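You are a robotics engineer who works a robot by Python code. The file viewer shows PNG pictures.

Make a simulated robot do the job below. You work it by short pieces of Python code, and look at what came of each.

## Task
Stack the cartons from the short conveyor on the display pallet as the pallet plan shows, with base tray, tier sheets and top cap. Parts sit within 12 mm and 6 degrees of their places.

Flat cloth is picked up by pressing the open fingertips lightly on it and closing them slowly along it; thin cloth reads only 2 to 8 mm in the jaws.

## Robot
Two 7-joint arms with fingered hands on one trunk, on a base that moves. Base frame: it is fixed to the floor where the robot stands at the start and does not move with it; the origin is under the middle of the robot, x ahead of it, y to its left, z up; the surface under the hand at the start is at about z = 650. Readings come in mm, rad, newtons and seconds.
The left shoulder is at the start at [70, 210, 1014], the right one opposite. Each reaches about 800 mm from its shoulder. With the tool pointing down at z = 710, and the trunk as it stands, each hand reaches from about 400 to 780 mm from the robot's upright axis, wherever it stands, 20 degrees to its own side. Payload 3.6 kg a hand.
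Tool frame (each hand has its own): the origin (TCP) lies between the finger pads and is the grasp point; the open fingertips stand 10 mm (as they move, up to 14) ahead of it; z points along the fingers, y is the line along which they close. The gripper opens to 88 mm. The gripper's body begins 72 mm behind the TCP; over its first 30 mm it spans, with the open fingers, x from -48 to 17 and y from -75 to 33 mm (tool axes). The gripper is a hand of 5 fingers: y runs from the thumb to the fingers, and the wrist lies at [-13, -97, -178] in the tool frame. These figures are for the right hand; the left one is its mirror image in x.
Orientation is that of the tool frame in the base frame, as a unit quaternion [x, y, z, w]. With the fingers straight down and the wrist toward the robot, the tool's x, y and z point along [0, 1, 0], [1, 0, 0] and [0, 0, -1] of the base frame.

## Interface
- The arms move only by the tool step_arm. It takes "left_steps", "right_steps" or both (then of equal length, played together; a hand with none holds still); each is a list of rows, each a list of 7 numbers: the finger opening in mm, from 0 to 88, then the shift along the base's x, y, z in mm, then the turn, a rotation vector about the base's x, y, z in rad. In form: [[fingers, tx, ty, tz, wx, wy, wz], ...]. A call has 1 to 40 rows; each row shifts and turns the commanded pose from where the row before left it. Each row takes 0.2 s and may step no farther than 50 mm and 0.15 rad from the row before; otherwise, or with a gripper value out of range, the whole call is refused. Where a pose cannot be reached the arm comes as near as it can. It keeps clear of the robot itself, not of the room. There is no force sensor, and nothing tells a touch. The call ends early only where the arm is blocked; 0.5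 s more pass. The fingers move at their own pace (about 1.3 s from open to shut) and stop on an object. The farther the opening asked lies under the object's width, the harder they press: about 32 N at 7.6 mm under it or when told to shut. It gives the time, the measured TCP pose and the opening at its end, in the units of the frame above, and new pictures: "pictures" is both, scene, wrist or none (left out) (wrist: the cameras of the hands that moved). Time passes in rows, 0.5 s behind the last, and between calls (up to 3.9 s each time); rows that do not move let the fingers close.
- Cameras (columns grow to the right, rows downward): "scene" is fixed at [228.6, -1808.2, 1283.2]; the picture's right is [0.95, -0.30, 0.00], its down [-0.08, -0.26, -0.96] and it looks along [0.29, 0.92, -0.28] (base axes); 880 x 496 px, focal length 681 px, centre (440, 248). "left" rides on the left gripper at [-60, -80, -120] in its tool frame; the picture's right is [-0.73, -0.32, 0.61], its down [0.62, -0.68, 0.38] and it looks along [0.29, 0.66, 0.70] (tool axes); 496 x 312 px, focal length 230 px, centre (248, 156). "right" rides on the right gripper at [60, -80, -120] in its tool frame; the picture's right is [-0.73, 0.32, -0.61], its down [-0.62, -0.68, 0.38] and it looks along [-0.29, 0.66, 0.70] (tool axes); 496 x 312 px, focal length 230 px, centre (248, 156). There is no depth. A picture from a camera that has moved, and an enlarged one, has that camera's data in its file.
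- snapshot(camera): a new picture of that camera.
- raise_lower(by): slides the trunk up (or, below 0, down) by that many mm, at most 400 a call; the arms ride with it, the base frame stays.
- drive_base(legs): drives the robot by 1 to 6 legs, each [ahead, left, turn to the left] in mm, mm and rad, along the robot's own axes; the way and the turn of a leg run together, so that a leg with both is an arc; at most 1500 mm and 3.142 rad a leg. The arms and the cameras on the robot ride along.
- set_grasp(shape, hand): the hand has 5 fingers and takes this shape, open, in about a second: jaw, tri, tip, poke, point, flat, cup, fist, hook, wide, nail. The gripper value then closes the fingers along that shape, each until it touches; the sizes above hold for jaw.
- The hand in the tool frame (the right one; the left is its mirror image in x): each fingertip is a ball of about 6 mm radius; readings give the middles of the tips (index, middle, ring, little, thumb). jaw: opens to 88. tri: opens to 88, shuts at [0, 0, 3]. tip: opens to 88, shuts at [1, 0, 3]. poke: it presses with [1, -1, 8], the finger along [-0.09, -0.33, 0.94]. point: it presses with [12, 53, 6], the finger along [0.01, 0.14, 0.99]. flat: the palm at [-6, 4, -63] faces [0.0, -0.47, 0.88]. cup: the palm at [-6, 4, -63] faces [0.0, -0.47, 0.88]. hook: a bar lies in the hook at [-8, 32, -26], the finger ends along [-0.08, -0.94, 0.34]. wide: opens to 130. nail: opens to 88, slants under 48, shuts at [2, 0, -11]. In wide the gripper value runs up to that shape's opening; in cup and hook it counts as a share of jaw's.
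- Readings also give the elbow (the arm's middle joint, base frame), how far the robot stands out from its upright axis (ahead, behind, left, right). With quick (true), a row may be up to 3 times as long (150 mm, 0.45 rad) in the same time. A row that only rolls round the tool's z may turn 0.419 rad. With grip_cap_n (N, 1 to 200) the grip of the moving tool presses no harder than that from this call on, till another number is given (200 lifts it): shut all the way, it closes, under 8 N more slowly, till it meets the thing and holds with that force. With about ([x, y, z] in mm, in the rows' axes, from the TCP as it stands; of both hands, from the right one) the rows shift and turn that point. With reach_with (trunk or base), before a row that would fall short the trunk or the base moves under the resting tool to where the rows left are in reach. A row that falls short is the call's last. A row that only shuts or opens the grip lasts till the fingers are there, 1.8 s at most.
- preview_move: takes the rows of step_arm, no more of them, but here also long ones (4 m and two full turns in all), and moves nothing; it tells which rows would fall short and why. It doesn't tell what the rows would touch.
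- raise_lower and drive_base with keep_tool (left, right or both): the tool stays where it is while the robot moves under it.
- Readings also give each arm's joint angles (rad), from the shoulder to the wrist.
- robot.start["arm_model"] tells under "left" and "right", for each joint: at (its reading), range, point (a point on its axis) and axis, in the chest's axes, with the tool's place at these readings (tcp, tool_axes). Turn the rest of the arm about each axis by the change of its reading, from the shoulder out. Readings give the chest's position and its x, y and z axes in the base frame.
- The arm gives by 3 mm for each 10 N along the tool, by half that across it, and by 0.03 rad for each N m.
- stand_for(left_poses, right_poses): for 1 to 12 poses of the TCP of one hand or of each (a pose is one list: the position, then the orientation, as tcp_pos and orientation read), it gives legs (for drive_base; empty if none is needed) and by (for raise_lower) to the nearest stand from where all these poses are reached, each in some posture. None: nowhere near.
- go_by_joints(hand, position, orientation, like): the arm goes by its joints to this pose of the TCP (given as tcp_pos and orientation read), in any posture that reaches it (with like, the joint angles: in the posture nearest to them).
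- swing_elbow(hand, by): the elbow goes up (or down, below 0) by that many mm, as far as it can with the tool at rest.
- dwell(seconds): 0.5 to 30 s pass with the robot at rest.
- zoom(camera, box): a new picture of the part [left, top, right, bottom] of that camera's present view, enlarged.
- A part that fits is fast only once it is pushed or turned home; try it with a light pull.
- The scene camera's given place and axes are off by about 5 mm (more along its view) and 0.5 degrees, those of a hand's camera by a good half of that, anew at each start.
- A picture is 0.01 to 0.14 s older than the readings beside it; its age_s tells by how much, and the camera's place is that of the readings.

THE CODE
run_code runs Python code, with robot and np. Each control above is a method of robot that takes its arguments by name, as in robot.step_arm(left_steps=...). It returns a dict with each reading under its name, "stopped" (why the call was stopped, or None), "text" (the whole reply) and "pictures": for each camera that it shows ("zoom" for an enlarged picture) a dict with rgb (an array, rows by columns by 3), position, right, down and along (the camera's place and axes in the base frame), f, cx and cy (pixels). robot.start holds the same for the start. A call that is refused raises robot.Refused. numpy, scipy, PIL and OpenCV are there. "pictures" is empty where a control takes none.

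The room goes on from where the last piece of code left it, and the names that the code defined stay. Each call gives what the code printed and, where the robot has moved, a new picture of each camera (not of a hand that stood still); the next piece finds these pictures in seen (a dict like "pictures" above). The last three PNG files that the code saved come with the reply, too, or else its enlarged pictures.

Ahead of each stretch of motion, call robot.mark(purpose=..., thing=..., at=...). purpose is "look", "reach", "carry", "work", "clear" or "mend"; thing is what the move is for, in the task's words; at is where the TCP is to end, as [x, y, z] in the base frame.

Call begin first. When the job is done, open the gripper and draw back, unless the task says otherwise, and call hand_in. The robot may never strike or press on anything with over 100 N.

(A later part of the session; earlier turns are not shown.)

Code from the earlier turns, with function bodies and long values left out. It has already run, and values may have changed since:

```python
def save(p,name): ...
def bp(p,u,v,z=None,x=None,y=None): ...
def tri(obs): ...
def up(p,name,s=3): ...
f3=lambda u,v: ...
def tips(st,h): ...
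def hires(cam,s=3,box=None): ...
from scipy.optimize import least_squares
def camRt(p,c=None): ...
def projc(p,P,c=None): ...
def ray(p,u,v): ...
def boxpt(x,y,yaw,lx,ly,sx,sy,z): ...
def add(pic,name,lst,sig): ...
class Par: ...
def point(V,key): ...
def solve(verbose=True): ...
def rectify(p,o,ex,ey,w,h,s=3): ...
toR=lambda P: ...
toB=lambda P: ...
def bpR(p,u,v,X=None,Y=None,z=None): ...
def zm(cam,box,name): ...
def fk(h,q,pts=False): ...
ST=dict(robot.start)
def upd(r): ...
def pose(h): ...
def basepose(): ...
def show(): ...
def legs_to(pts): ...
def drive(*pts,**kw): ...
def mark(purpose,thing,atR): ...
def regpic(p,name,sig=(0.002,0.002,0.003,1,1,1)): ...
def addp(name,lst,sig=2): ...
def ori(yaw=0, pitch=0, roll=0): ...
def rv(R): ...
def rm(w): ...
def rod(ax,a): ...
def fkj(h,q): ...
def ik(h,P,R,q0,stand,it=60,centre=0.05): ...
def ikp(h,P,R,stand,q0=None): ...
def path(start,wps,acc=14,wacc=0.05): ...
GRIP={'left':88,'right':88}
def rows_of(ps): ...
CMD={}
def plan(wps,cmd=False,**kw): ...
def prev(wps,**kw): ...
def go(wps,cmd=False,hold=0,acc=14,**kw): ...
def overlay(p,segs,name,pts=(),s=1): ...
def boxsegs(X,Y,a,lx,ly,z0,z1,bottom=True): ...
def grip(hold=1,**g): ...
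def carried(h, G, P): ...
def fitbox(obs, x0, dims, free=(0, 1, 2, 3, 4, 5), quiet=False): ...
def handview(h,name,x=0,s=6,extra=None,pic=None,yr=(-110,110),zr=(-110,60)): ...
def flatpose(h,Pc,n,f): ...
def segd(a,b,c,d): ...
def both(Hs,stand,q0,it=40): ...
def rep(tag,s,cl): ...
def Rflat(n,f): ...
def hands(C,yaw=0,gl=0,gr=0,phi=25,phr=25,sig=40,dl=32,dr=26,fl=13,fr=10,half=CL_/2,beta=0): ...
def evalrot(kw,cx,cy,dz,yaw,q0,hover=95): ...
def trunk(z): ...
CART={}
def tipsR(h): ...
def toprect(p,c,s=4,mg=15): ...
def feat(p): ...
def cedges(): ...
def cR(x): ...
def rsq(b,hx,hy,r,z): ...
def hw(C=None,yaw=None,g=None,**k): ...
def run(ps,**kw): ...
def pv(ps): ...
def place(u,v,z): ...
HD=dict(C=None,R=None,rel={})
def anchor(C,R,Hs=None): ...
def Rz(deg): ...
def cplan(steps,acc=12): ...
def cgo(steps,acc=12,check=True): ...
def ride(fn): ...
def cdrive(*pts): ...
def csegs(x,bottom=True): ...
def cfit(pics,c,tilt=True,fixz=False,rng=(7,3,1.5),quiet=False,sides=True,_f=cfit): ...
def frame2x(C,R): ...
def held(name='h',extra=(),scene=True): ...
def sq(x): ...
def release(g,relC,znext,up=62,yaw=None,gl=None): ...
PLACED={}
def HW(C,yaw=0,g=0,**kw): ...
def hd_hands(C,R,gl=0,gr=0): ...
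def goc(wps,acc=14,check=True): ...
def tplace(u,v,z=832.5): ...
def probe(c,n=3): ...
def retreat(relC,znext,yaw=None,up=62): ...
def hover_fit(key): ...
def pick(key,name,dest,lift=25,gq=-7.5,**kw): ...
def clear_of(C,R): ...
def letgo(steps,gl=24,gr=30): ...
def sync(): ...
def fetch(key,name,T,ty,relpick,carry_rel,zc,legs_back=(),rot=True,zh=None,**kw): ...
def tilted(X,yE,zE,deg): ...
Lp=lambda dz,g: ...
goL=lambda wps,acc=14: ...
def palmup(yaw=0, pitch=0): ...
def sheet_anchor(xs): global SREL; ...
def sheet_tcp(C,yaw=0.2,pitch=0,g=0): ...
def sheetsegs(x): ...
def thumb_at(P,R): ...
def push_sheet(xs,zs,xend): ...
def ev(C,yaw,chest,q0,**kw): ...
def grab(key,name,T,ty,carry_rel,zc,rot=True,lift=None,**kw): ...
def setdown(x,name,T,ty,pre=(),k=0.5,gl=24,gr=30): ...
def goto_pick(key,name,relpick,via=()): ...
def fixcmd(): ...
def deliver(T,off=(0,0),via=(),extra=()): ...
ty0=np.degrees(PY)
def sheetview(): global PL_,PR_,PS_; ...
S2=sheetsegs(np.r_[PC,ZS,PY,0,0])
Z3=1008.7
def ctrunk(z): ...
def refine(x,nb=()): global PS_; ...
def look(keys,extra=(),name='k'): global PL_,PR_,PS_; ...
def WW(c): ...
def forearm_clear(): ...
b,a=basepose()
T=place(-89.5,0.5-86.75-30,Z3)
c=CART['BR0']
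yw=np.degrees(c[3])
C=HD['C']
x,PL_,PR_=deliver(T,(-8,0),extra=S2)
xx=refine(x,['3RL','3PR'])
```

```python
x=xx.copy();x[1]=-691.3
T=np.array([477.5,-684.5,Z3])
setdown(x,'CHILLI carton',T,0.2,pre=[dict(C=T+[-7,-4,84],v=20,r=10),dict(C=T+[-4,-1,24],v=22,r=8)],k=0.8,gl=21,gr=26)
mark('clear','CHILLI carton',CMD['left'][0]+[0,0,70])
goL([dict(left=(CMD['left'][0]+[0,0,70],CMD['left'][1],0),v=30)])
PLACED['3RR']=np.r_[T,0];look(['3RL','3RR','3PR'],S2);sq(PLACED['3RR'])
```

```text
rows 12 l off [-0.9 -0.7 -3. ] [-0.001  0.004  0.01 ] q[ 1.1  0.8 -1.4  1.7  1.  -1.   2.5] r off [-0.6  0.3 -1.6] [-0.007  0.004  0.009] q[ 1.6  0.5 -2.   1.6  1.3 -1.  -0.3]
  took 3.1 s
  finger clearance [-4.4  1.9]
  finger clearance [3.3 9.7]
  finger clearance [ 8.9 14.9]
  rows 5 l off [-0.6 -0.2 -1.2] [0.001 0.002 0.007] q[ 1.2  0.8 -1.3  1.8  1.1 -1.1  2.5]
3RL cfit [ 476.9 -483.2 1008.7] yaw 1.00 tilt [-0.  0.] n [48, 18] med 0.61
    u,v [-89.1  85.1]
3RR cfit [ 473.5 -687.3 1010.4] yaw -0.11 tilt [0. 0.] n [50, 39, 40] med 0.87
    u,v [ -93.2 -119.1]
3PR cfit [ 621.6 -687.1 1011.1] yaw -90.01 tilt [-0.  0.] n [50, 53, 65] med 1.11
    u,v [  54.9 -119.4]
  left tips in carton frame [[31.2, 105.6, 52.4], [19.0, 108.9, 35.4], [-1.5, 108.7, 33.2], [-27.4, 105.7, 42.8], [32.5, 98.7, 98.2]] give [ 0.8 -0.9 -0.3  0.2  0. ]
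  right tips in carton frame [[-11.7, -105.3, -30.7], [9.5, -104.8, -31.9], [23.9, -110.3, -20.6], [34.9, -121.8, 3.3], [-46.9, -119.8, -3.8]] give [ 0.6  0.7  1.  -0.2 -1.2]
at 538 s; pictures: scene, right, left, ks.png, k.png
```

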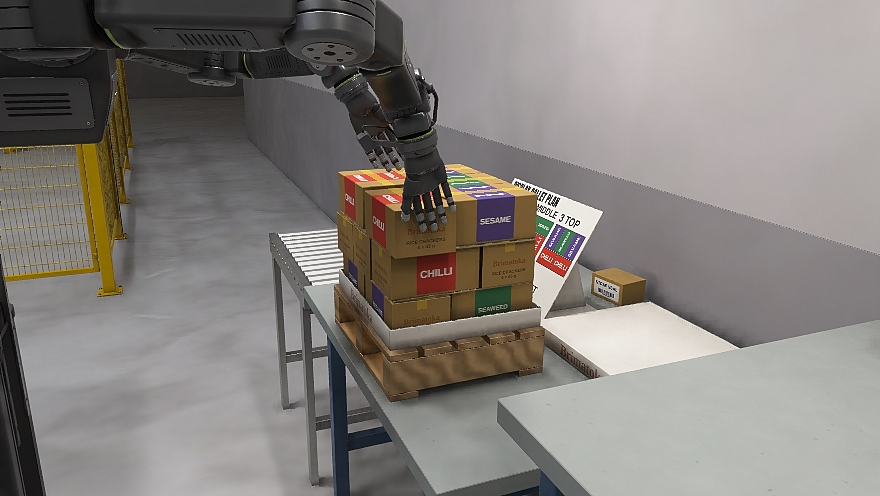

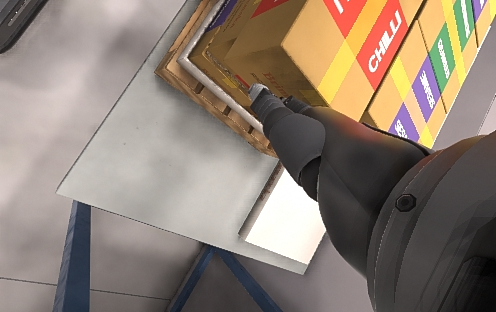

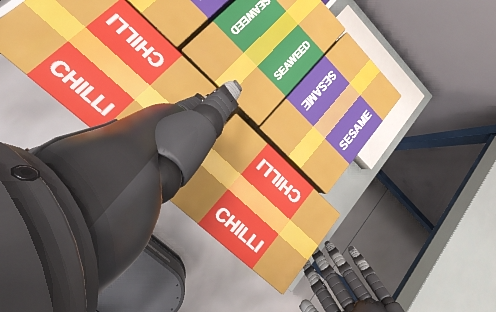

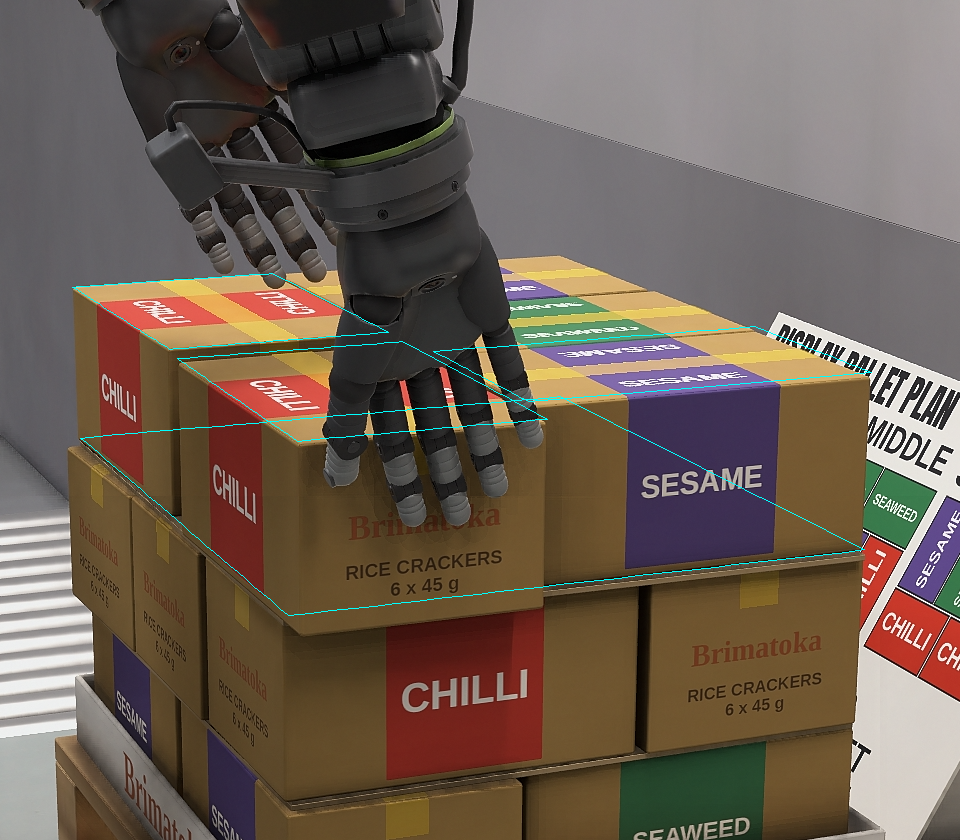

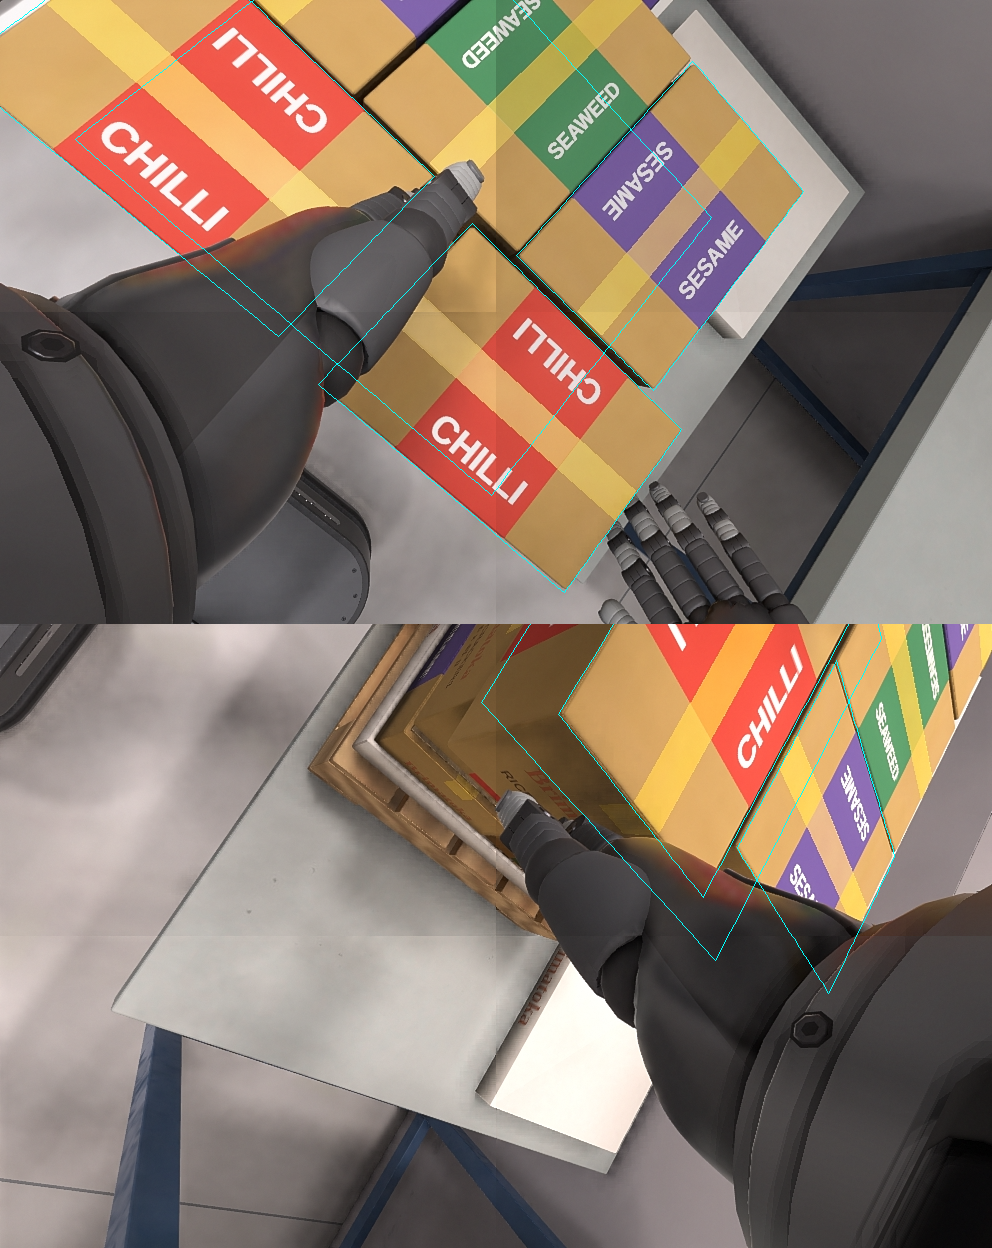

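```python
sync();p,R=CMD['right'];pl,Rl=CMD['left']
end=p+[3,43.5,0]
mark('work','CHILLI carton',end)
goc([dict(right=(p+[0,9,0],R,0),v=14,r=2),dict(right=(end,R,0),v=8,r=0)])
mark('clear','CHILLI carton',end+[20,-70,10])
goc([dict(right=(end+[0,-22,2],R,0),v=25,r=10),dict(right=(end+[30,-90,10],R,0),v=35)])
PLACED['3RR']=np.array([476,-656,Z3,0.0]);look(['3RL','3RR','3PR','3G'],S2);show()
```

```text
rows 6 l off [ 0.1  0.1 -0.3] [-0.001  0.002 -0.001] q[ 1.2  0.8 -1.3  1.8  1.1 -1.1  2.5] r off [-1.3  0.9  0.1] [-0.001  0.001 -0.005] q[ 1.6  0.4 -1.9  1.5  1.3 -1.  -0.2]
  took 1.9 s
  rows 5 l off [-0.1 -0.2 -0.2] [-0.001  0.002 -0.001] q[ 1.2  0.8 -1.3  1.8  1.1 -1.1  2.5] r off [-1.1 -0.2  1.5] [ 0.003  0.003 -0.003] q[ 1.6  0.6 -1.9  1.4  1.4 -1.  -0.5]
  took 1.5 s
3RL cfit [ 477.  -482.7 1008.7] yaw 0.97 tilt [-0.  0.] n [47, 17] med 0.57
    u,v [-89.   85.5]
3RR cfit [ 474.3 -658.1 1008.7] yaw 0.75 tilt [0. 0.] n [50, 69] med 0.62
    u,v [-92.3 -89.9]
3PR cfit [ 624.1 -683.2 1008.3] yaw -89.94 tilt [0. 0.] n [32, 83, 50] med 0.47
    u,v [  57.4 -115.5]
3G cfit [ 624.3 -571.6 1010.2] yaw -89.86 tilt [0. 0.] n [44, 26, 1] med 0.74
    u,v [58.  -3.9]
t 541.2 base [-113.  -744.4] -0.002 chest z 1311.7 stopped None
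  left [ 467.2 -646.3 1100.4] y [ 0.421  0.598 -0.682] z [ 0.257 -0.8   -0.543] open 0.1 elb [ 177. -336. 1240.] q [ 1.23  0.8  -1.3   1.82  1.09 -1.14  2.47]
  right [ 484.4 -919.1 1017. ] y [ 0.273  0.823 -0.497] z [ 0.173 -0.551 -0.817] open 80.8 elb [  233. -1093.  1308.] q [ 1.59  0.55 -1.92  1.43  1.4  -1.01 -0.47]
at 541 s; pictures: scene, right, ks.png, k.png
```

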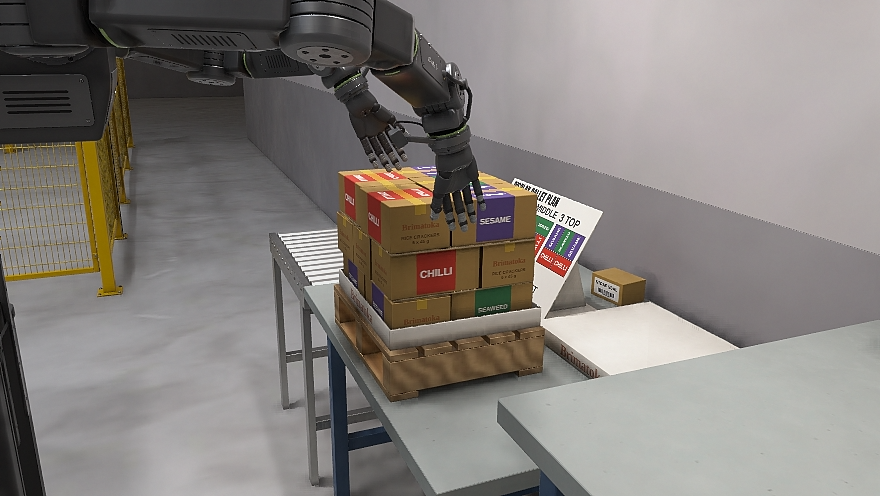

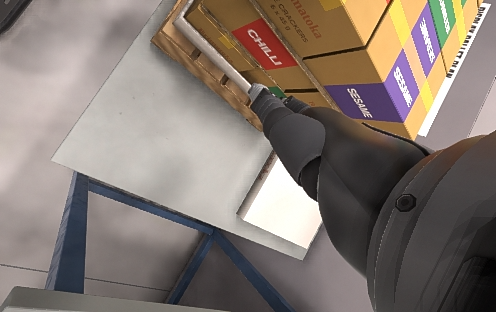

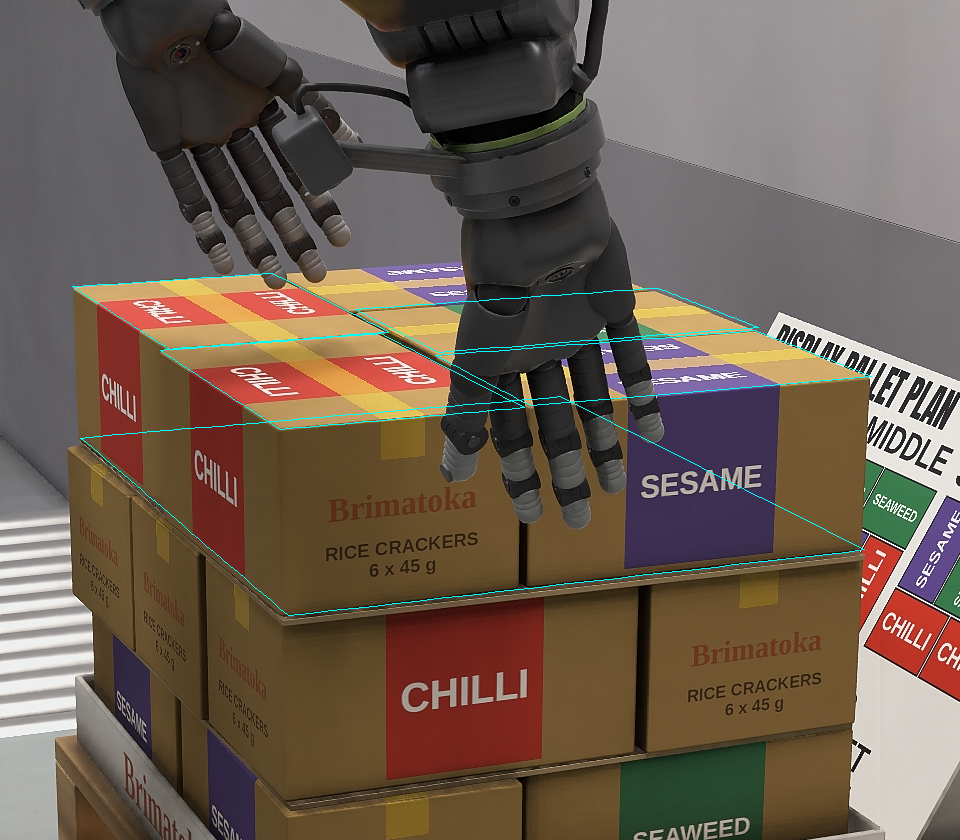

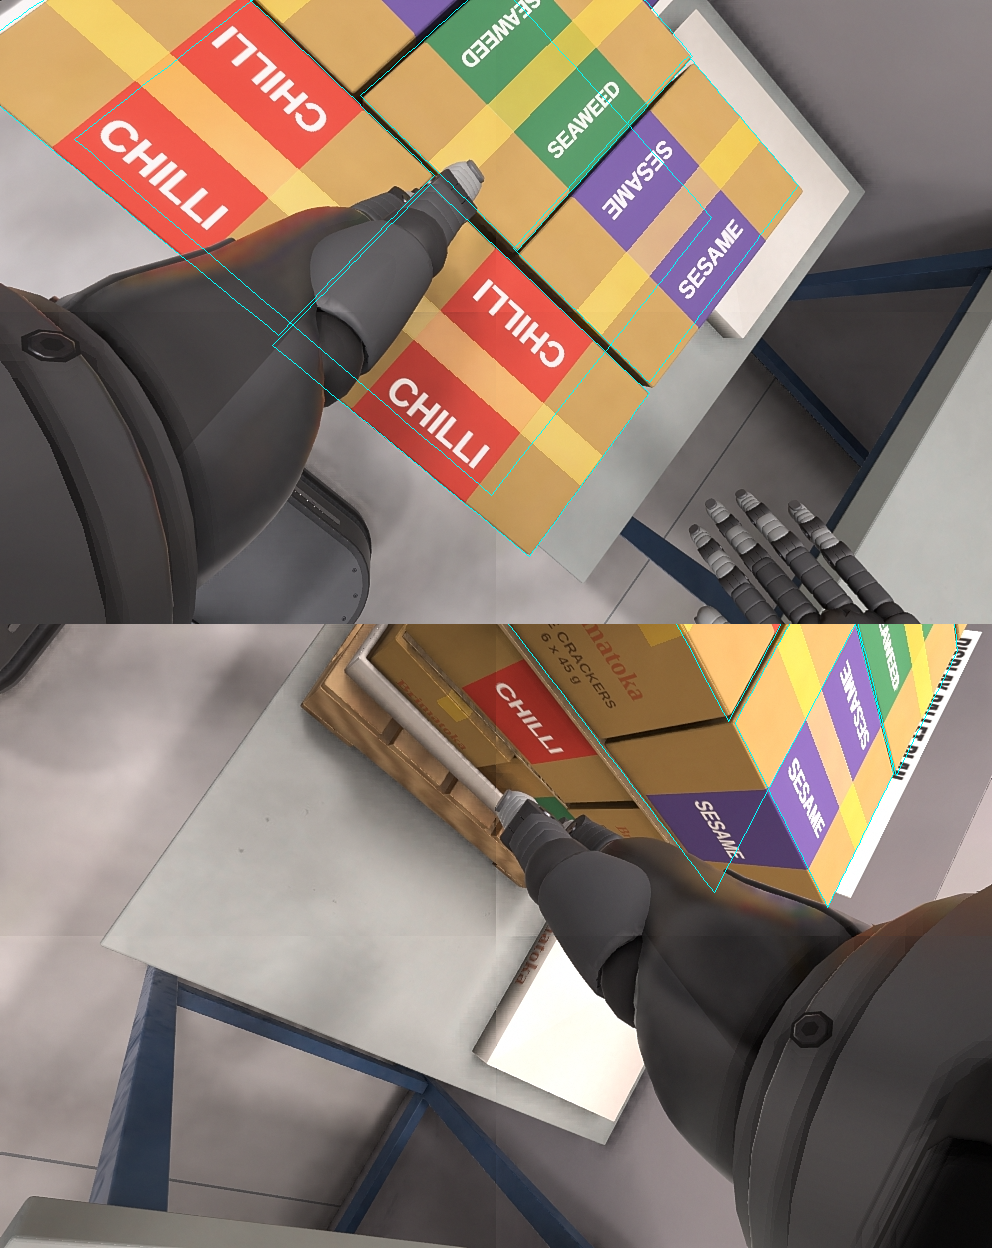

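```python
PR_=hires('right',4,[0,130,340,312]);PS_=hires('scene',3,[440,300,880,496]);PL_=hires('left',4,[300,100,496,312])
sgF=boxsegs(428+400,-1137-300,0,800,600,820,850)+boxsegs(510,-1180,0,40,40,0,820)+boxsegs((388+1130)/2,(-107-1038)/2,0,1130-388,931,621,651,False)+boxsegs(950,-801,0,313,371,651,691)
overlay(PR_,sgF,'a.png');overlay(PS_,sgF,'s.png');overlay(PL_,sgF,'b.png')
```

```text
at 541 s; pictures: a.png, s.png, b.png
```

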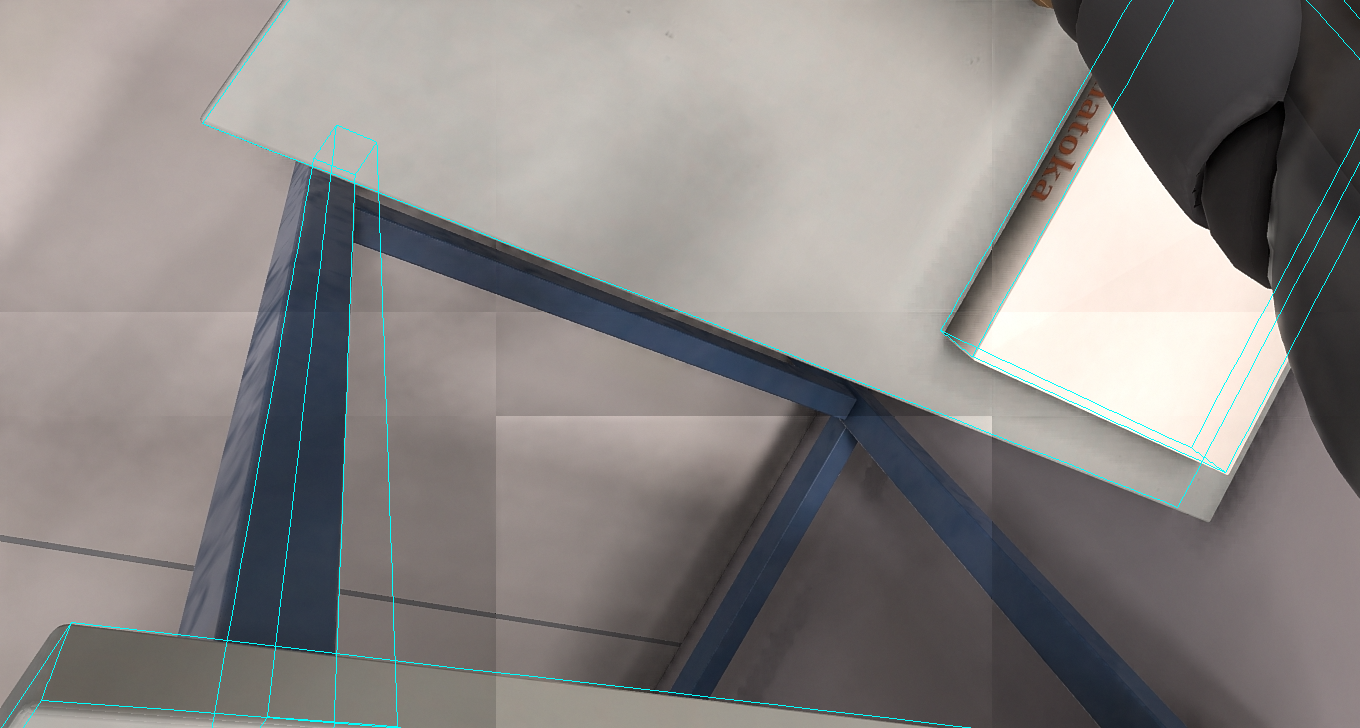

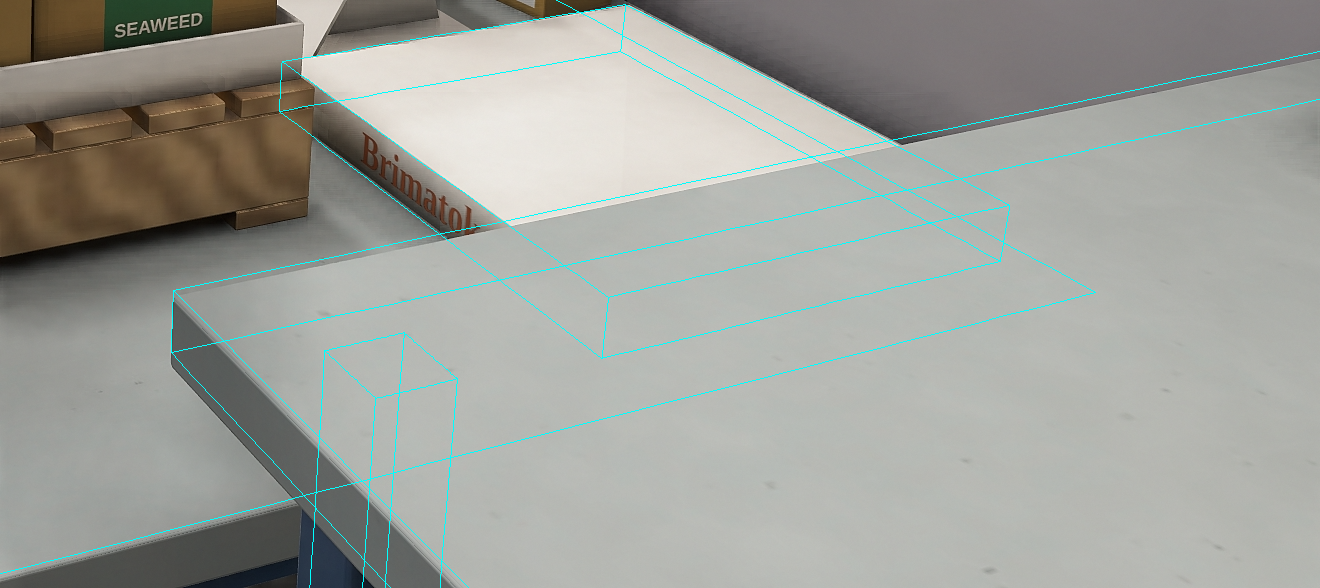

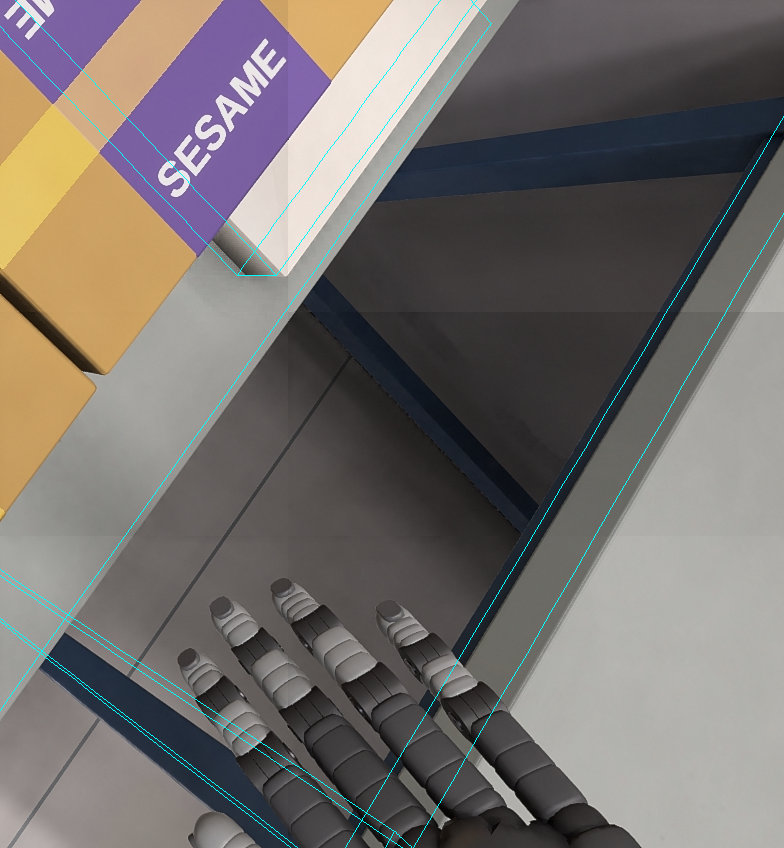

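```python
def line_res(p,uv,A,B):
    a,b=projc(p,toB(np.array(A,float))),projc(p,toB(np.array(B,float)));d=(b-a)/np.linalg.norm(b-a)
    dist=np.linalg.norm(toB((np.array(A)+B)/2)-p['position']);return ((uv[0]-a[0])*d[1]-(uv[1]-a[1])*d[0])*dist/p['f']
def fitedgeX(obs,y0,z0):
    s=least_squares(lambda v:[line_res(p,uv,[450,v[0],v[1]],[800,v[0]+350*v[2],v[1]]) for p,uv in obs]+[v[2]*100],[y0,z0,0]);print(s.x.round(3),s.fun.round(1))
fitedgeX([(PS_,(174,296)),(PS_,(1320,58)),(PR_,(45,706)),(PR_,(380,729)),(PL_,(783,232)),(PL_,(510,710))],-1137,850)
fitedgeX([(PR_,(70,622)),(PR_,(960,728)),(PL_,(783,131)),(PL_,(465,665)),(PS_,(171,367))],-1137,820)
def fitedgeZ(obs,x0,y0):
    s=least_squares(lambda v:[line_res(p,uv,[v[0],v[1],500],[v[0],v[1],780]) for p,uv in obs],[x0,y0]);print(s.x.round(1),s.fun.round(1))
fitedgeZ([(PR_,(215,640)),(PR_,(305,190)),(PS_,(299,540))],485,-1160)
fitedgeZ([(PR_,(338,650)),(PR_,(354,240)),(PL_,(66,632)),(PL_,(215,730))],525,-1160)
for Y in(-1160,-1170,-1180): print(Y,bpR(PR_,215,640,Y=Y).round(0),bpR(PR_,338,650,Y=Y).round(0),bpR(PS_,299,540,Y=Y).round(0))
print('table back',bpR(PR_,1210,521,z=651).round(0))
```

```text
[-1138.565   850.694    -0.009] [-2.4  0.6  1.1  2.9  0.9 -5.3 -0.9]
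[-1139.993   817.382    -0.007] [ 2.2  3.1 -0.2 -4.7 -2.  -0.7]
[  475.5 -1171. ] [-0.4  0.9 -0. ]
[  520.9 -1181.5] [-0.2  0.3 -2.2  1.7]
-1160 [  471. -1160.   787.] [  510. -1160.   785.] [  483. -1160.   728.]
-1170 [  475. -1170.   773.] [  515. -1170.   771.] [  476. -1170.   736.]
-1180 [  479. -1180.   759.] [  520. -1180.   756.] [  470. -1180.   745.]
table back [ 1183. -1039.   651.]
at 541 s; pictures: none, as the robot has not moved
```

```python
RD=np.array([[0,1,0],[1,0,0],[0,0,-1.]]).T
def Rjaw(pitch=0,yaw=0,lean=0):  # pitch + : fingers point forward
    return Rz(yaw)@rm([np.radians(lean),0,0])@rm([0,-np.radians(pitch),0])@RD
def capH(C,gl=0,gr=0,a=22,ll=0,p=20,yr=35,lr=0,d=20,half=156.5):
    C=np.array(C,float);RL=Rjaw(-a,0,ll);RR=Rjaw(p,yr,lr)
    return {'left':(C+[half+6+gl,0,-d]-RL@[9,49.7,2],RL),'right':(C+[-half-6-gr,0,-d]-RR@[0,-50,1],RR)}
BOX={'stack':([415,-748,651],[713,-390,1009]),'pallet':([407,-767,651],[726,-369,744]),'slab':([428,-1800,817],[1200,-1139,851])}
def dbox(A,B,bx):
    P=A+np.linspace(0,1,30)[:,None]*(B-A);return np.linalg.norm(np.maximum(0,np.maximum(np.array(bx[0])-P,P-np.array(bx[1]))),axis=1).min()
def clr(s,H):
    out={}
    for h in s:
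        p=s[h]['pts'];sg=[(p[1],p[3]),(p[3],p[5]),(p[5],H[h][0])]
        out[h]={k:[int(dbox(a,b,v)) for a,b in sg] for k,v in BOX.items() if k!='pallet' and (k=='stack' or h=='right')}
    return out
s=ik('left',*pose('left'),ST['left_joint angles'],(-113,-744,0,1311),it=1);p=s['pts'];print(p.round(0),np.linalg.norm(p[3]-p[1]),np.linalg.norm(p[5]-p[3]))
qL0=[1.3,0.3,-1.6,1.0,1.8,-1.0,0.5];qR0=[1.2,0.5,-1.8,1.8,1.0,-1.0,-0.8]
for Cx,bx,by,ch in[(590,50,-1000,1060),(590,90,-1000,1060),(590,90,-960,1060),(590,90,-1040,1060),(590,90,-1000,1110),(560,60,-940,1060)]:
    H=capH([Cx,-955,691]);s,cl=both(H,(bx,by,0,ch),{'left':qL0,'right':qR0},60);rep('%d b%d,%d c%d'%(Cx,bx,by,ch),s,cl);print('    ',clr(s,H))
print('drag')
for bx,by,ch,yw in[(200,-720,1170,30),(200,-720,1110,30),(170,-800,1110,30),(165,-880,1060,35),(165,-880,1020,35)]:
    H={'right':(np.array([858,-801,694.]),Rjaw(0,yw))};s={'right':ik('right',*H['right'],qR0,(bx,by,0,ch))};rep('%d,%d c%d'%(bx,by,ch),s,0);print('    ',clr(s,H))
```

```text
[[ -46. -602. 1311.]
 [ -46. -534. 1311.]
 [  16. -469. 1290.]
 [ 181. -338. 1240.]
 [ 258. -399. 1241.]
 [ 370. -561. 1257.]
 [ 395. -577. 1210.]] 308.1762621260276 292.63598795166666
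590 b50,-1000 c1060 l e17/0.01 m0.32 [ 1.3 -0.1 -1.9  0.4  1.6 -1.   0.5] elb[ 410. -841.  980.] | r e0/0.00 m0.43 [ 0.4  0.4 -1.2  2.  -0.1 -1.   0.8] elb[  249. -1300.   797.] cl 235
     {'left': {'stack': [92, 93, 197]}, 'right': {'stack': [551, 285, 180], 'slab': [179, 113, 138]}}
590 b90,-1000 c1060 l e0/0.00 m0.40 [ 1.4  0.1 -1.9  0.8  1.5 -1.   0.8] elb[ 458. -795.  994.] | r e0/0.00 m0.37 [ 0.3  0.4 -1.2  2.1 -0.2 -1.   0.8] elb[  265. -1304.   787.] cl 269
     {'left': {'stack': [46, 47, 203]}, 'right': {'stack': [531, 285, 180], 'slab': [165, 108, 138]}}
590 b90,-960 c1060 l e0/0.00 m0.33 [ 1.4 -0.1 -1.9  0.6  1.5 -1.   0.8] elb[ 452. -799.  987.] | r e0/0.00 m0.37 [ 0.3  0.5 -1.2  2.1 -0.2 -1.   0.9] elb[  260. -1304.   802.] cl 264
     {'left': {'stack': [44, 51, 203]}, 'right': {'stack': [497, 285, 180], 'slab': [168, 110, 138]}}
590 b90,-1040 c1060 l e0/0.00 m0.41 [ 1.4  0.2 -1.9  0.9  1.5 -1.   0.8] elb[ 457. -799.  998.] | r e0/0.00 m0.35 [ 0.3  0.3 -1.2  2.  -0.3 -1.1  0.8] elb[  266. -1303.   777.] cl 270
     {'left': {'stack': [50, 50, 203]}, 'right': {'stack': [564, 285, 180], 'slab': [167, 108, 138]}}
590 b90,-1000 c1110 l e0/0.00 m0.37 [ 1.3 -0.  -1.9  0.5  1.5 -0.9  0.7] elb[ 445. -827. 1008.] | r e0/0.00 m0.54 [ 0.2  0.4 -1.2  1.9 -0.3 -0.9  0.8] elb[  240. -1297.   826.] cl 265
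     {'left': {'stack': [75, 78, 203]}, 'right': {'stack': [537, 285, 180], 'slab': [188, 116, 138]}}
560 b60,-940 c1060 l e0/0.00 m0.24 [ 1.3 -0.2 -1.8  0.5  1.5 -1.   0.7] elb[ 415. -808.  981.] | r e0/0.00 m0.34 [ 0.3  0.6 -1.2  2.2 -0.2 -1.   0.9] elb[  224. -1302.   810.] cl 257
     {'left': {'stack': [58, 60, 203]}, 'right': {'stack': [497, 293, 180], 'slab': [204, 140, 157]}}
drag
200,-720 c1170 r e0/0.00 m0.36 [ 1.   0.1 -1.3  0.4  1.3 -0.5 -0.3] elb[ 529. -923. 1008.] cl 0
     {'right': {'stack': [175, 125, 130], 'slab': [266, 261, 279]}}
200,-720 c1110 r e0/0.00 m0.68 [ 1.   0.3 -1.4  0.8  1.1 -0.6  0.1] elb[ 533. -986.  965.] cl 0
     {'right': {'stack': [212, 130, 130], 'slab': [190, 190, 279]}}
170,-800 c1110 r e31/0.03 m0.38 [ 1.2 -0.  -1.8  0.5  1.6 -0.5 -0. ] elb[ 517. -976.  986.] cl 0
     {'right': {'stack': [227, 128, 124], 'slab': [211, 211, 271]}}
165,-880 c1060 r e40/0.02 m0.22 [ 1.2 -0.2 -1.5  0.4  1.4 -0.6 -0. ] elb[  508. -1006.   952.] cl 0
     {'right': {'stack': [258, 133, 126], 'slab': [166, 166, 263]}}
165,-880 c1020 r e18/0.02 m0.19 [ 1.2 -0.2 -1.   0.4  0.9 -0.8 -0.1] elb[  511. -1000.   925.] cl 0
     {'right': {'stack': [252, 133, 129], 'slab': [151, 157, 269]}}
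at 541 s; pictures: none, as the robot has not moved
```

```python
print(ST['trunk travel left (down, up)'],ST['stands out'])
def follow(h,poses,stands,q,show_=True):
    out=[]
    for (P,R),st in zip(poses,stands):
        s=ik(h,P,R,q,st,it=25);q=s['q'];c=clr({h:s},{h:(np.array(P,float),R)})[h]
        if show_: print(np.round(P),'st',np.round(st,2),'e%.0f/%.2f m%.2f'%(s['err'],s['aerr'],s['marg']),q.round(1),'elb',s['pts'][3].round(0),c)
    return q
A=(205,-720,0,1100);B=(35,-1040,0,1100)
Rd=Rjaw(0,30)
p0,R0=pose('right');b,a=basepose();p0=p0+[A[0]-b[0],A[1]-b[1],1100-1311]
ks=[0.25,0.5,0.75,1]
print('right in');q=follow('right',[(p0+(np.array([858,-797,695])-p0)*k,rm(k*rv(Rd@R0.T))@R0) for k in ks],[A]*4,ST['right_joint angles'])
print('drag');q=follow('right',[([x_,y_,695],Rd) for x_,y_ in[(838,-880),(818,-964),(730,-964),(640,-964),(550,-964),(467,-964)]],[A]*6,q)
H=capH([560,-968,691],15,15)
print('shift');q=follow('right',[(H['right'][0]+[0,0,25],H['right'][1])]*4,[tuple(np.array(A)+(np.array(B)-A)*k) for k in(0,.33,.66,1)],q)
qR1=follow('right',[capH([560,-968,691])['right'],capH([560,-947,770])['right']],[B]*2,q)
print('left park');pl,Rl=pose('left');LPK=(np.array([b[0]+590,b[1]+130,1085]),Rjaw(45,-10))
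q=follow('left',[(pl+(LPK[0]-pl)*k,rm(k*rv(LPK[1]@Rl.T))@Rl) for k in(.33,.66,1)],[(b[0],b[1],0,1311)]*3,ST['left_joint angles'])
q=follow('left',[LPK]*2,[(b[0],b[1],0,z) for z in(1200,1100)],q)
pl=LPK[0]+[B[0]-b[0],B[1]-b[1],0];Rl=LPK[1];G=capH([560,-968,691],15,15)['left']
print('left in');q=follow('left',[(pl+(G[0]+[0,0,40]-pl)*k,rm(k*rv(G[1]@Rl.T))@Rl) for k in ks]+[G,capH([560,-947,770])['left']],[B]*6,q)
```

```text
[-843.0, 97.0] [660.0, 267.0, 482.0, 423.0]
right in
[ 816. -870.  778.] st [ 205 -720    0 1100] e0/0.00 m0.52 [ 1.5  0.5 -1.9  1.3  1.4 -0.9 -0.3] elb [  554. -1051.  1071.] {'stack': [239, 139, 139], 'slab': [236, 235, 266]}
[ 830. -846.  750.] st [ 205 -720    0 1100] e0/0.00 m0.64 [ 1.4  0.4 -1.8  1.2  1.4 -0.8 -0.2] elb [  557. -1036.  1047.] {'stack': [233, 139, 139], 'slab': [221, 220, 276]}
[ 844. -821.  723.] st [ 205 -720    0 1100] e0/0.00 m0.76 [ 1.3  0.4 -1.8  1.1  1.4 -0.6  0. ] elb [  557. -1019.  1022.] {'stack': [226, 135, 135], 'slab': [209, 209, 279]}
[ 858. -797.  695.] st [ 205 -720    0 1100] e0/0.00 m0.71 [ 1.2  0.3 -1.8  0.9  1.3 -0.5  0.3] elb [ 555. -996.  997.] {'stack': [216, 127, 126], 'slab': [204, 204, 283]}
drag
[ 838 -880  695] st [ 205 -720    0 1100] e0/0.00 m0.77 [ 1.2  0.5 -1.8  1.1  1.4 -0.5  0.2] elb [  533. -1066.  1007.] {'stack': [239, 197, 180], 'slab': [171, 160, 200]}
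[ 818 -964  695] st [ 205 -720    0 1100] e0/0.00 m0.80 [ 1.2  0.7 -1.8  1.2  1.5 -0.4 -0.1] elb [  501. -1117.  1012.] {'stack': [247, 276, 240], 'slab': [162, 108, 117]}
[ 730 -964  695] st [ 205 -720    0 1100] e0/0.00 m0.70 [ 1.2  1.  -1.9  1.6  1.  -0.4  0.5] elb [  453. -1169.  1030.] {'stack': [248, 275, 216], 'slab': [179, 99, 117]}
[ 640 -964  695] st [ 205 -720    0 1100] e0/0.00 m0.55 [ 1.1  1.2 -1.8  2.   0.6 -0.5  0.8] elb [  394. -1204.  1029.] {'stack': [248, 275, 216], 'slab': [181, 92, 117]}
[ 550 -964  695] st [ 205 -720    0 1100] e0/0.00 m0.29 [ 0.9  1.4 -1.7  2.2  0.2 -0.6  1. ] elb [  339. -1225.  1038.] {'stack': [248, 275, 216], 'slab': [207, 90, 117]}
[ 467 -964  695] st [ 205 -720    0 1100] e0/0.00 m0.12 [ 0.7  1.5 -1.8  2.4 -0.2 -0.6  1.3] elb [  301. -1234.  1056.] {'stack': [248, 276, 216], 'slab': [241, 109, 123]}
shift
[ 421. -941.  714.] st [ 205 -720    0 1100] e0/0.00 m0.13 [ 0.4  1.5 -1.9  2.4 -1.3 -0.7  2. ] elb [  280. -1236.  1063.] {'stack': [248, 311, 193], 'slab': [258, 148, 156]}
[ 421. -941.  714.] st [ 148.9 -825.6    0.  1100. ] e0/0.00 m0.10 [ 0.5  1.2 -1.8  2.4 -0.7 -0.9  1.5] elb [  289. -1305.   969.] {'stack': [361, 311, 193], 'slab': [182, 134, 156]}
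[ 421. -941.  714.] st [  92.8 -931.2    0.  1100. ] e0/0.00 m0.25 [ 0.6  0.7 -1.7  2.3 -0.4 -1.1  1.3] elb [  304. -1327.   900.] {'stack': [477, 311, 193], 'slab': [133, 125, 156]}
[ 421. -941.  714.] st [   35 -1040     0  1100] e0/0.00 m0.32 [ 0.7  0.4 -1.6  1.9 -0.2 -1.1  1.2] elb [  296. -1330.   874.] {'stack': [583, 311, 193], 'slab': [134, 127, 156]}
[ 436. -941.  689.] st [   35 -1040     0  1100] e0/0.00 m0.42 [ 0.7  0.3 -1.6  1.8 -0.2 -1.   1.3] elb [  293. -1326.   871.] {'stack': [582, 306, 193], 'slab': [136, 117, 147]}
[ 436. -920.  768.] st [   35 -1040     0  1100] e0/0.00 m0.22 [ 0.8  0.3 -1.5  2.  -0.1 -1.2  1.2] elb [  318. -1310.   889.] {'stack': [567, 286, 172], 'slab': [116, 116, 166]}
left park
[ 470. -636. 1095.] st [-113.01 -744.4     0.   1311.  ] e0/0.00 m0.28 [ 1.4  0.8 -1.6  1.9  0.7 -1.1  2.3] elb [ 187. -337. 1265.] {'stack': [347, 243, 86]}
[ 474. -625. 1090.] st [-113.01 -744.4     0.   1311.  ] e0/0.00 m0.28 [ 1.4  0.8 -1.8  2.   0.2 -1.1  2.1] elb [ 185. -335. 1269.] {'stack': [351, 218, 81]}
[ 477. -614. 1085.] st [-113.01 -744.4     0.   1311.  ] e0/0.00 m0.36 [ 1.4  0.8 -1.9  2.  -0.4 -1.1  1.9] elb [ 176. -326. 1262.] {'stack': [353, 184, 76]}
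[ 477. -614. 1085.] st [-113.01 -744.4     0.   1200.  ] e0/0.00 m0.37 [ 1.6  0.9 -1.9  2.1 -0.  -1.   1.7] elb [ 166. -310. 1208.] {'stack': [328, 184, 76]}
[ 477. -614. 1085.] st [-113.01 -744.4     0.   1100.  ] e0/0.00 m0.37 [ 1.9  0.9 -1.8  2.1  0.3 -1.   1.6] elb [ 155. -308. 1159.] {'stack': [310, 184, 76]}
left in
[ 642. -927.  997.] st [   35 -1040     0  1100] e0/0.00 m0.41 [ 1.8  0.8 -1.9  2.   0.5 -1.   1.5] elb [ 336. -636. 1153.] {'stack': [163, 121, 165]}
[ 659. -944.  908.] st [   35 -1040     0  1100] e0/0.00 m0.47 [ 1.7  0.6 -1.9  1.7  0.8 -0.9  1.4] elb [ 370. -682. 1137.] {'stack': [136, 102, 174]}
[ 675. -960.  820.] st [   35 -1040     0  1100] e0/0.00 m0.53 [ 1.6  0.4 -2.   1.3  1.2 -0.9  1.1] elb [ 399. -747. 1102.] {'stack': [94, 82, 192]}
[ 692. -977.  731.] st [   35 -1040     0  1100] e9/0.01 m0.02 [ 1.3 -0.2 -1.8  0.1  1.7 -1.   0.3] elb [ 383. -918. 1010.] {'stack': [171, 172, 213]}
[ 692. -977.  691.] st [   35 -1040     0  1100] e22/0.02 m0.12 [ 1.2 -0.1 -1.9  0.2  1.7 -1.   0.4] elb [ 382. -900.  992.] {'stack': [155, 155, 209]}
[ 677. -956.  770.] st [   35 -1040     0  1100] e18/0.05 m0.00 [ 1.3 -0.2 -1.8  0.   1.7 -1.1  0.2] elb [ 388. -918. 1027.] {'stack': [171, 172, 208]}
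at 541 s; pictures: none, as the robot has not moved
```

```python
Gd=np.array([858,-797,695.]);mark('reach','top cap',Gd)
for h in('left','right'): upd(robot.set_grasp(shape='jaw',hand=h));GRIP[h]=88
HD['C']=None;sync();p0,R0=pose('right')
W=[dict(left=(LPK[0]+[0,0,5],LPK[1],80),right=(p0+[35,45,-10],rm(0.6*rv(Rd@R0.T))@R0,80))]
assert prev(W).startswith('every');go(W)
r=upd(robot.raise_lower(by=float(1082-ST['chest position'][2]),keep_tool='left'));show()
```

```text
18 rows: every row is in reach
left fingertips at the last pose, as now bent (base frame): [[566.0, -577.0, 1122.0], [569.0, -564.0, 1123.0], [568.0, -549.0, 1125.0], [557.0, -534.0, 1135.0], [496.0, -566.0, 1054.0]]
right fingertips at the last pose, as now bent (base frame): [[622.0, -781.0, 995.0], [633.0, -790.0, 995.0], [645.0, -796.0, 1002.0], [654.0, -802.0, 1021.0], [564.0, -858.0, 1011.0]]
  left rows 18 at [ 476.6 -613.8 1088.5] off [-0.4  0.6 -1.5] [-0.004  0.008  0.002] open 77.6
  right rows 18 at [ 520.5 -873.6 1006.1] off [ 1.   1.  -1.1] [ 0.002 -0.002 -0.005] open 76.8
t 551.8 base [-113.  -744.4] -0.002 chest z 1081.1 stopped None
  left [ 477.4 -614.2 1089.6] y [ 0.701 -0.118  0.703] z [ 0.692 -0.126 -0.711] open 77.6 elb [ 154. -306. 1132.] q [ 1.84  0.93 -1.64  2.14  0.4  -1.05  1.45]
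  right [ 518.9 -874.2  776.5] y [ 0.671  0.721 -0.175] z [ 0.015 -0.249 -0.968] open 76.8 elb [  238. -1083.  1054.] q [ 1.49  0.51 -1.82  1.28  1.42 -0.8  -0.03]
at 552 s; pictures: scene, right, left
```

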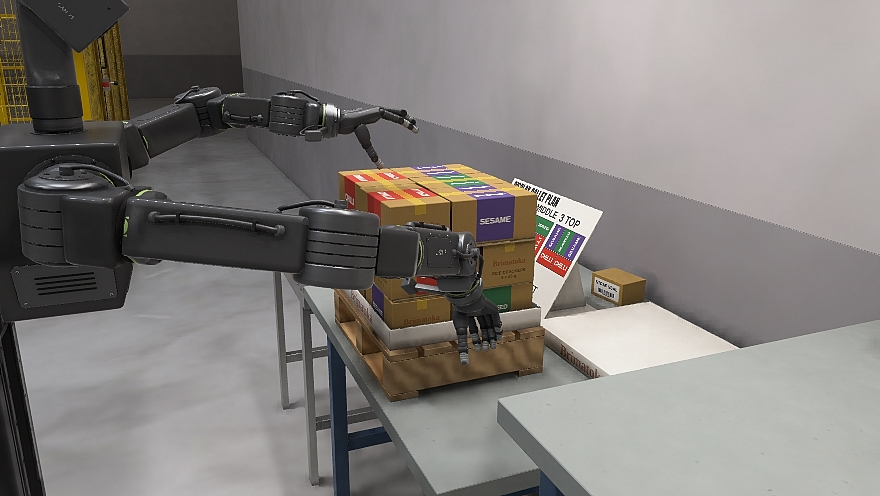

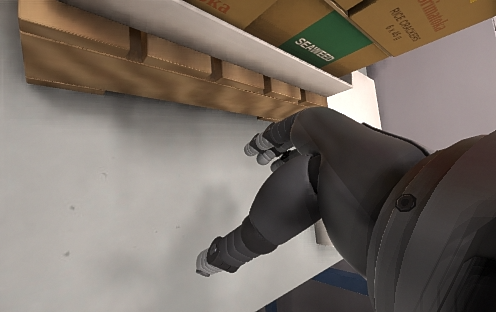

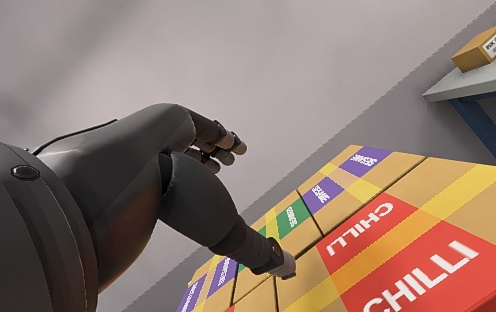

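```python
drive((190,-735,0));show();sync()
W=[dict(right=(Gd+[0,0,20],Rd,80),v=35)]
t=prev(W+[dict(right=(Gd,Rd,80)),dict(right=(Gd+[-40,-167,0],Rd,80)),dict(right=(Gd+[-391,-167,0],Rd,80))])
go(W);show();print(tipsR('right').round(1))
PR_=hires('right',2);PL_=hires('left',2);PS_=hires('scene',4,[500,260,780,400])
sgc=boxsegs(950,-801,0,313,371,651,691)
overlay(PR_,sgc,'b.png');overlay(PL_,sgc,'a.png');overlay(PS_,sgc,'s.png')
```

```text
t 554.3 base [ 187.3 -736.6] 0.004 chest z 1082.1 stopped None
  left [ 777.  -603.1 1090.7] y [ 0.7   -0.117  0.705] z [ 0.694 -0.124 -0.71 ] open 77.6 elb [ 457. -293. 1135.] q [ 1.84  0.93 -1.64  2.15  0.4  -1.05  1.45]
  right [ 820.9 -861.6  777. ] y [ 0.669  0.722 -0.175] z [ 0.017 -0.25  -0.968] open 76.8 elb [  540. -1072.  1056.] q [ 1.49  0.51 -1.82  1.28  1.41 -0.8  -0.03]
19 rows: every row is in reach
right fingertips at the last pose, as now bent (base frame): [[587.0, -888.0, 691.0], [596.0, -899.0, 691.0], [604.0, -911.0, 694.0], [611.0, -923.0, 709.0], [514.0, -946.0, 692.0]]
  right rows 6 at [ 858.  -798.6  713.5] off [ 0.  -1.6 -1.5] [-0.003  0.002 -0.   ] open 76.8
t 555.9 base [ 187.2 -736.6] 0.004 chest z 1080.6 stopped None
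  left [ 779.9 -602.4 1090.2] y [ 0.703 -0.117  0.702] z [ 0.691 -0.124 -0.712] open 77.6 elb [ 457. -293. 1135.] q [ 1.84  0.93 -1.64  2.15  0.4  -1.05  1.45]
  right [ 858.  -798.6  713.5] y [ 0.866  0.5   -0.004] z [-0.002 -0.003 -1.   ] open 76.8 elb [  547. -1009.   997.] q [ 1.31  0.3  -1.75  0.95  1.33 -0.58  0.28]
[[ 895.  -771.1  710.4]
 [ 903.1 -782.5  711. ]
 [ 910.3 -795.2  713.6]
 [ 916.6 -807.5  728.1]
 [ 817.6 -821.9  712.2]]
at 556 s; pictures: scene, right, left, b.png, a.png, s.png
```

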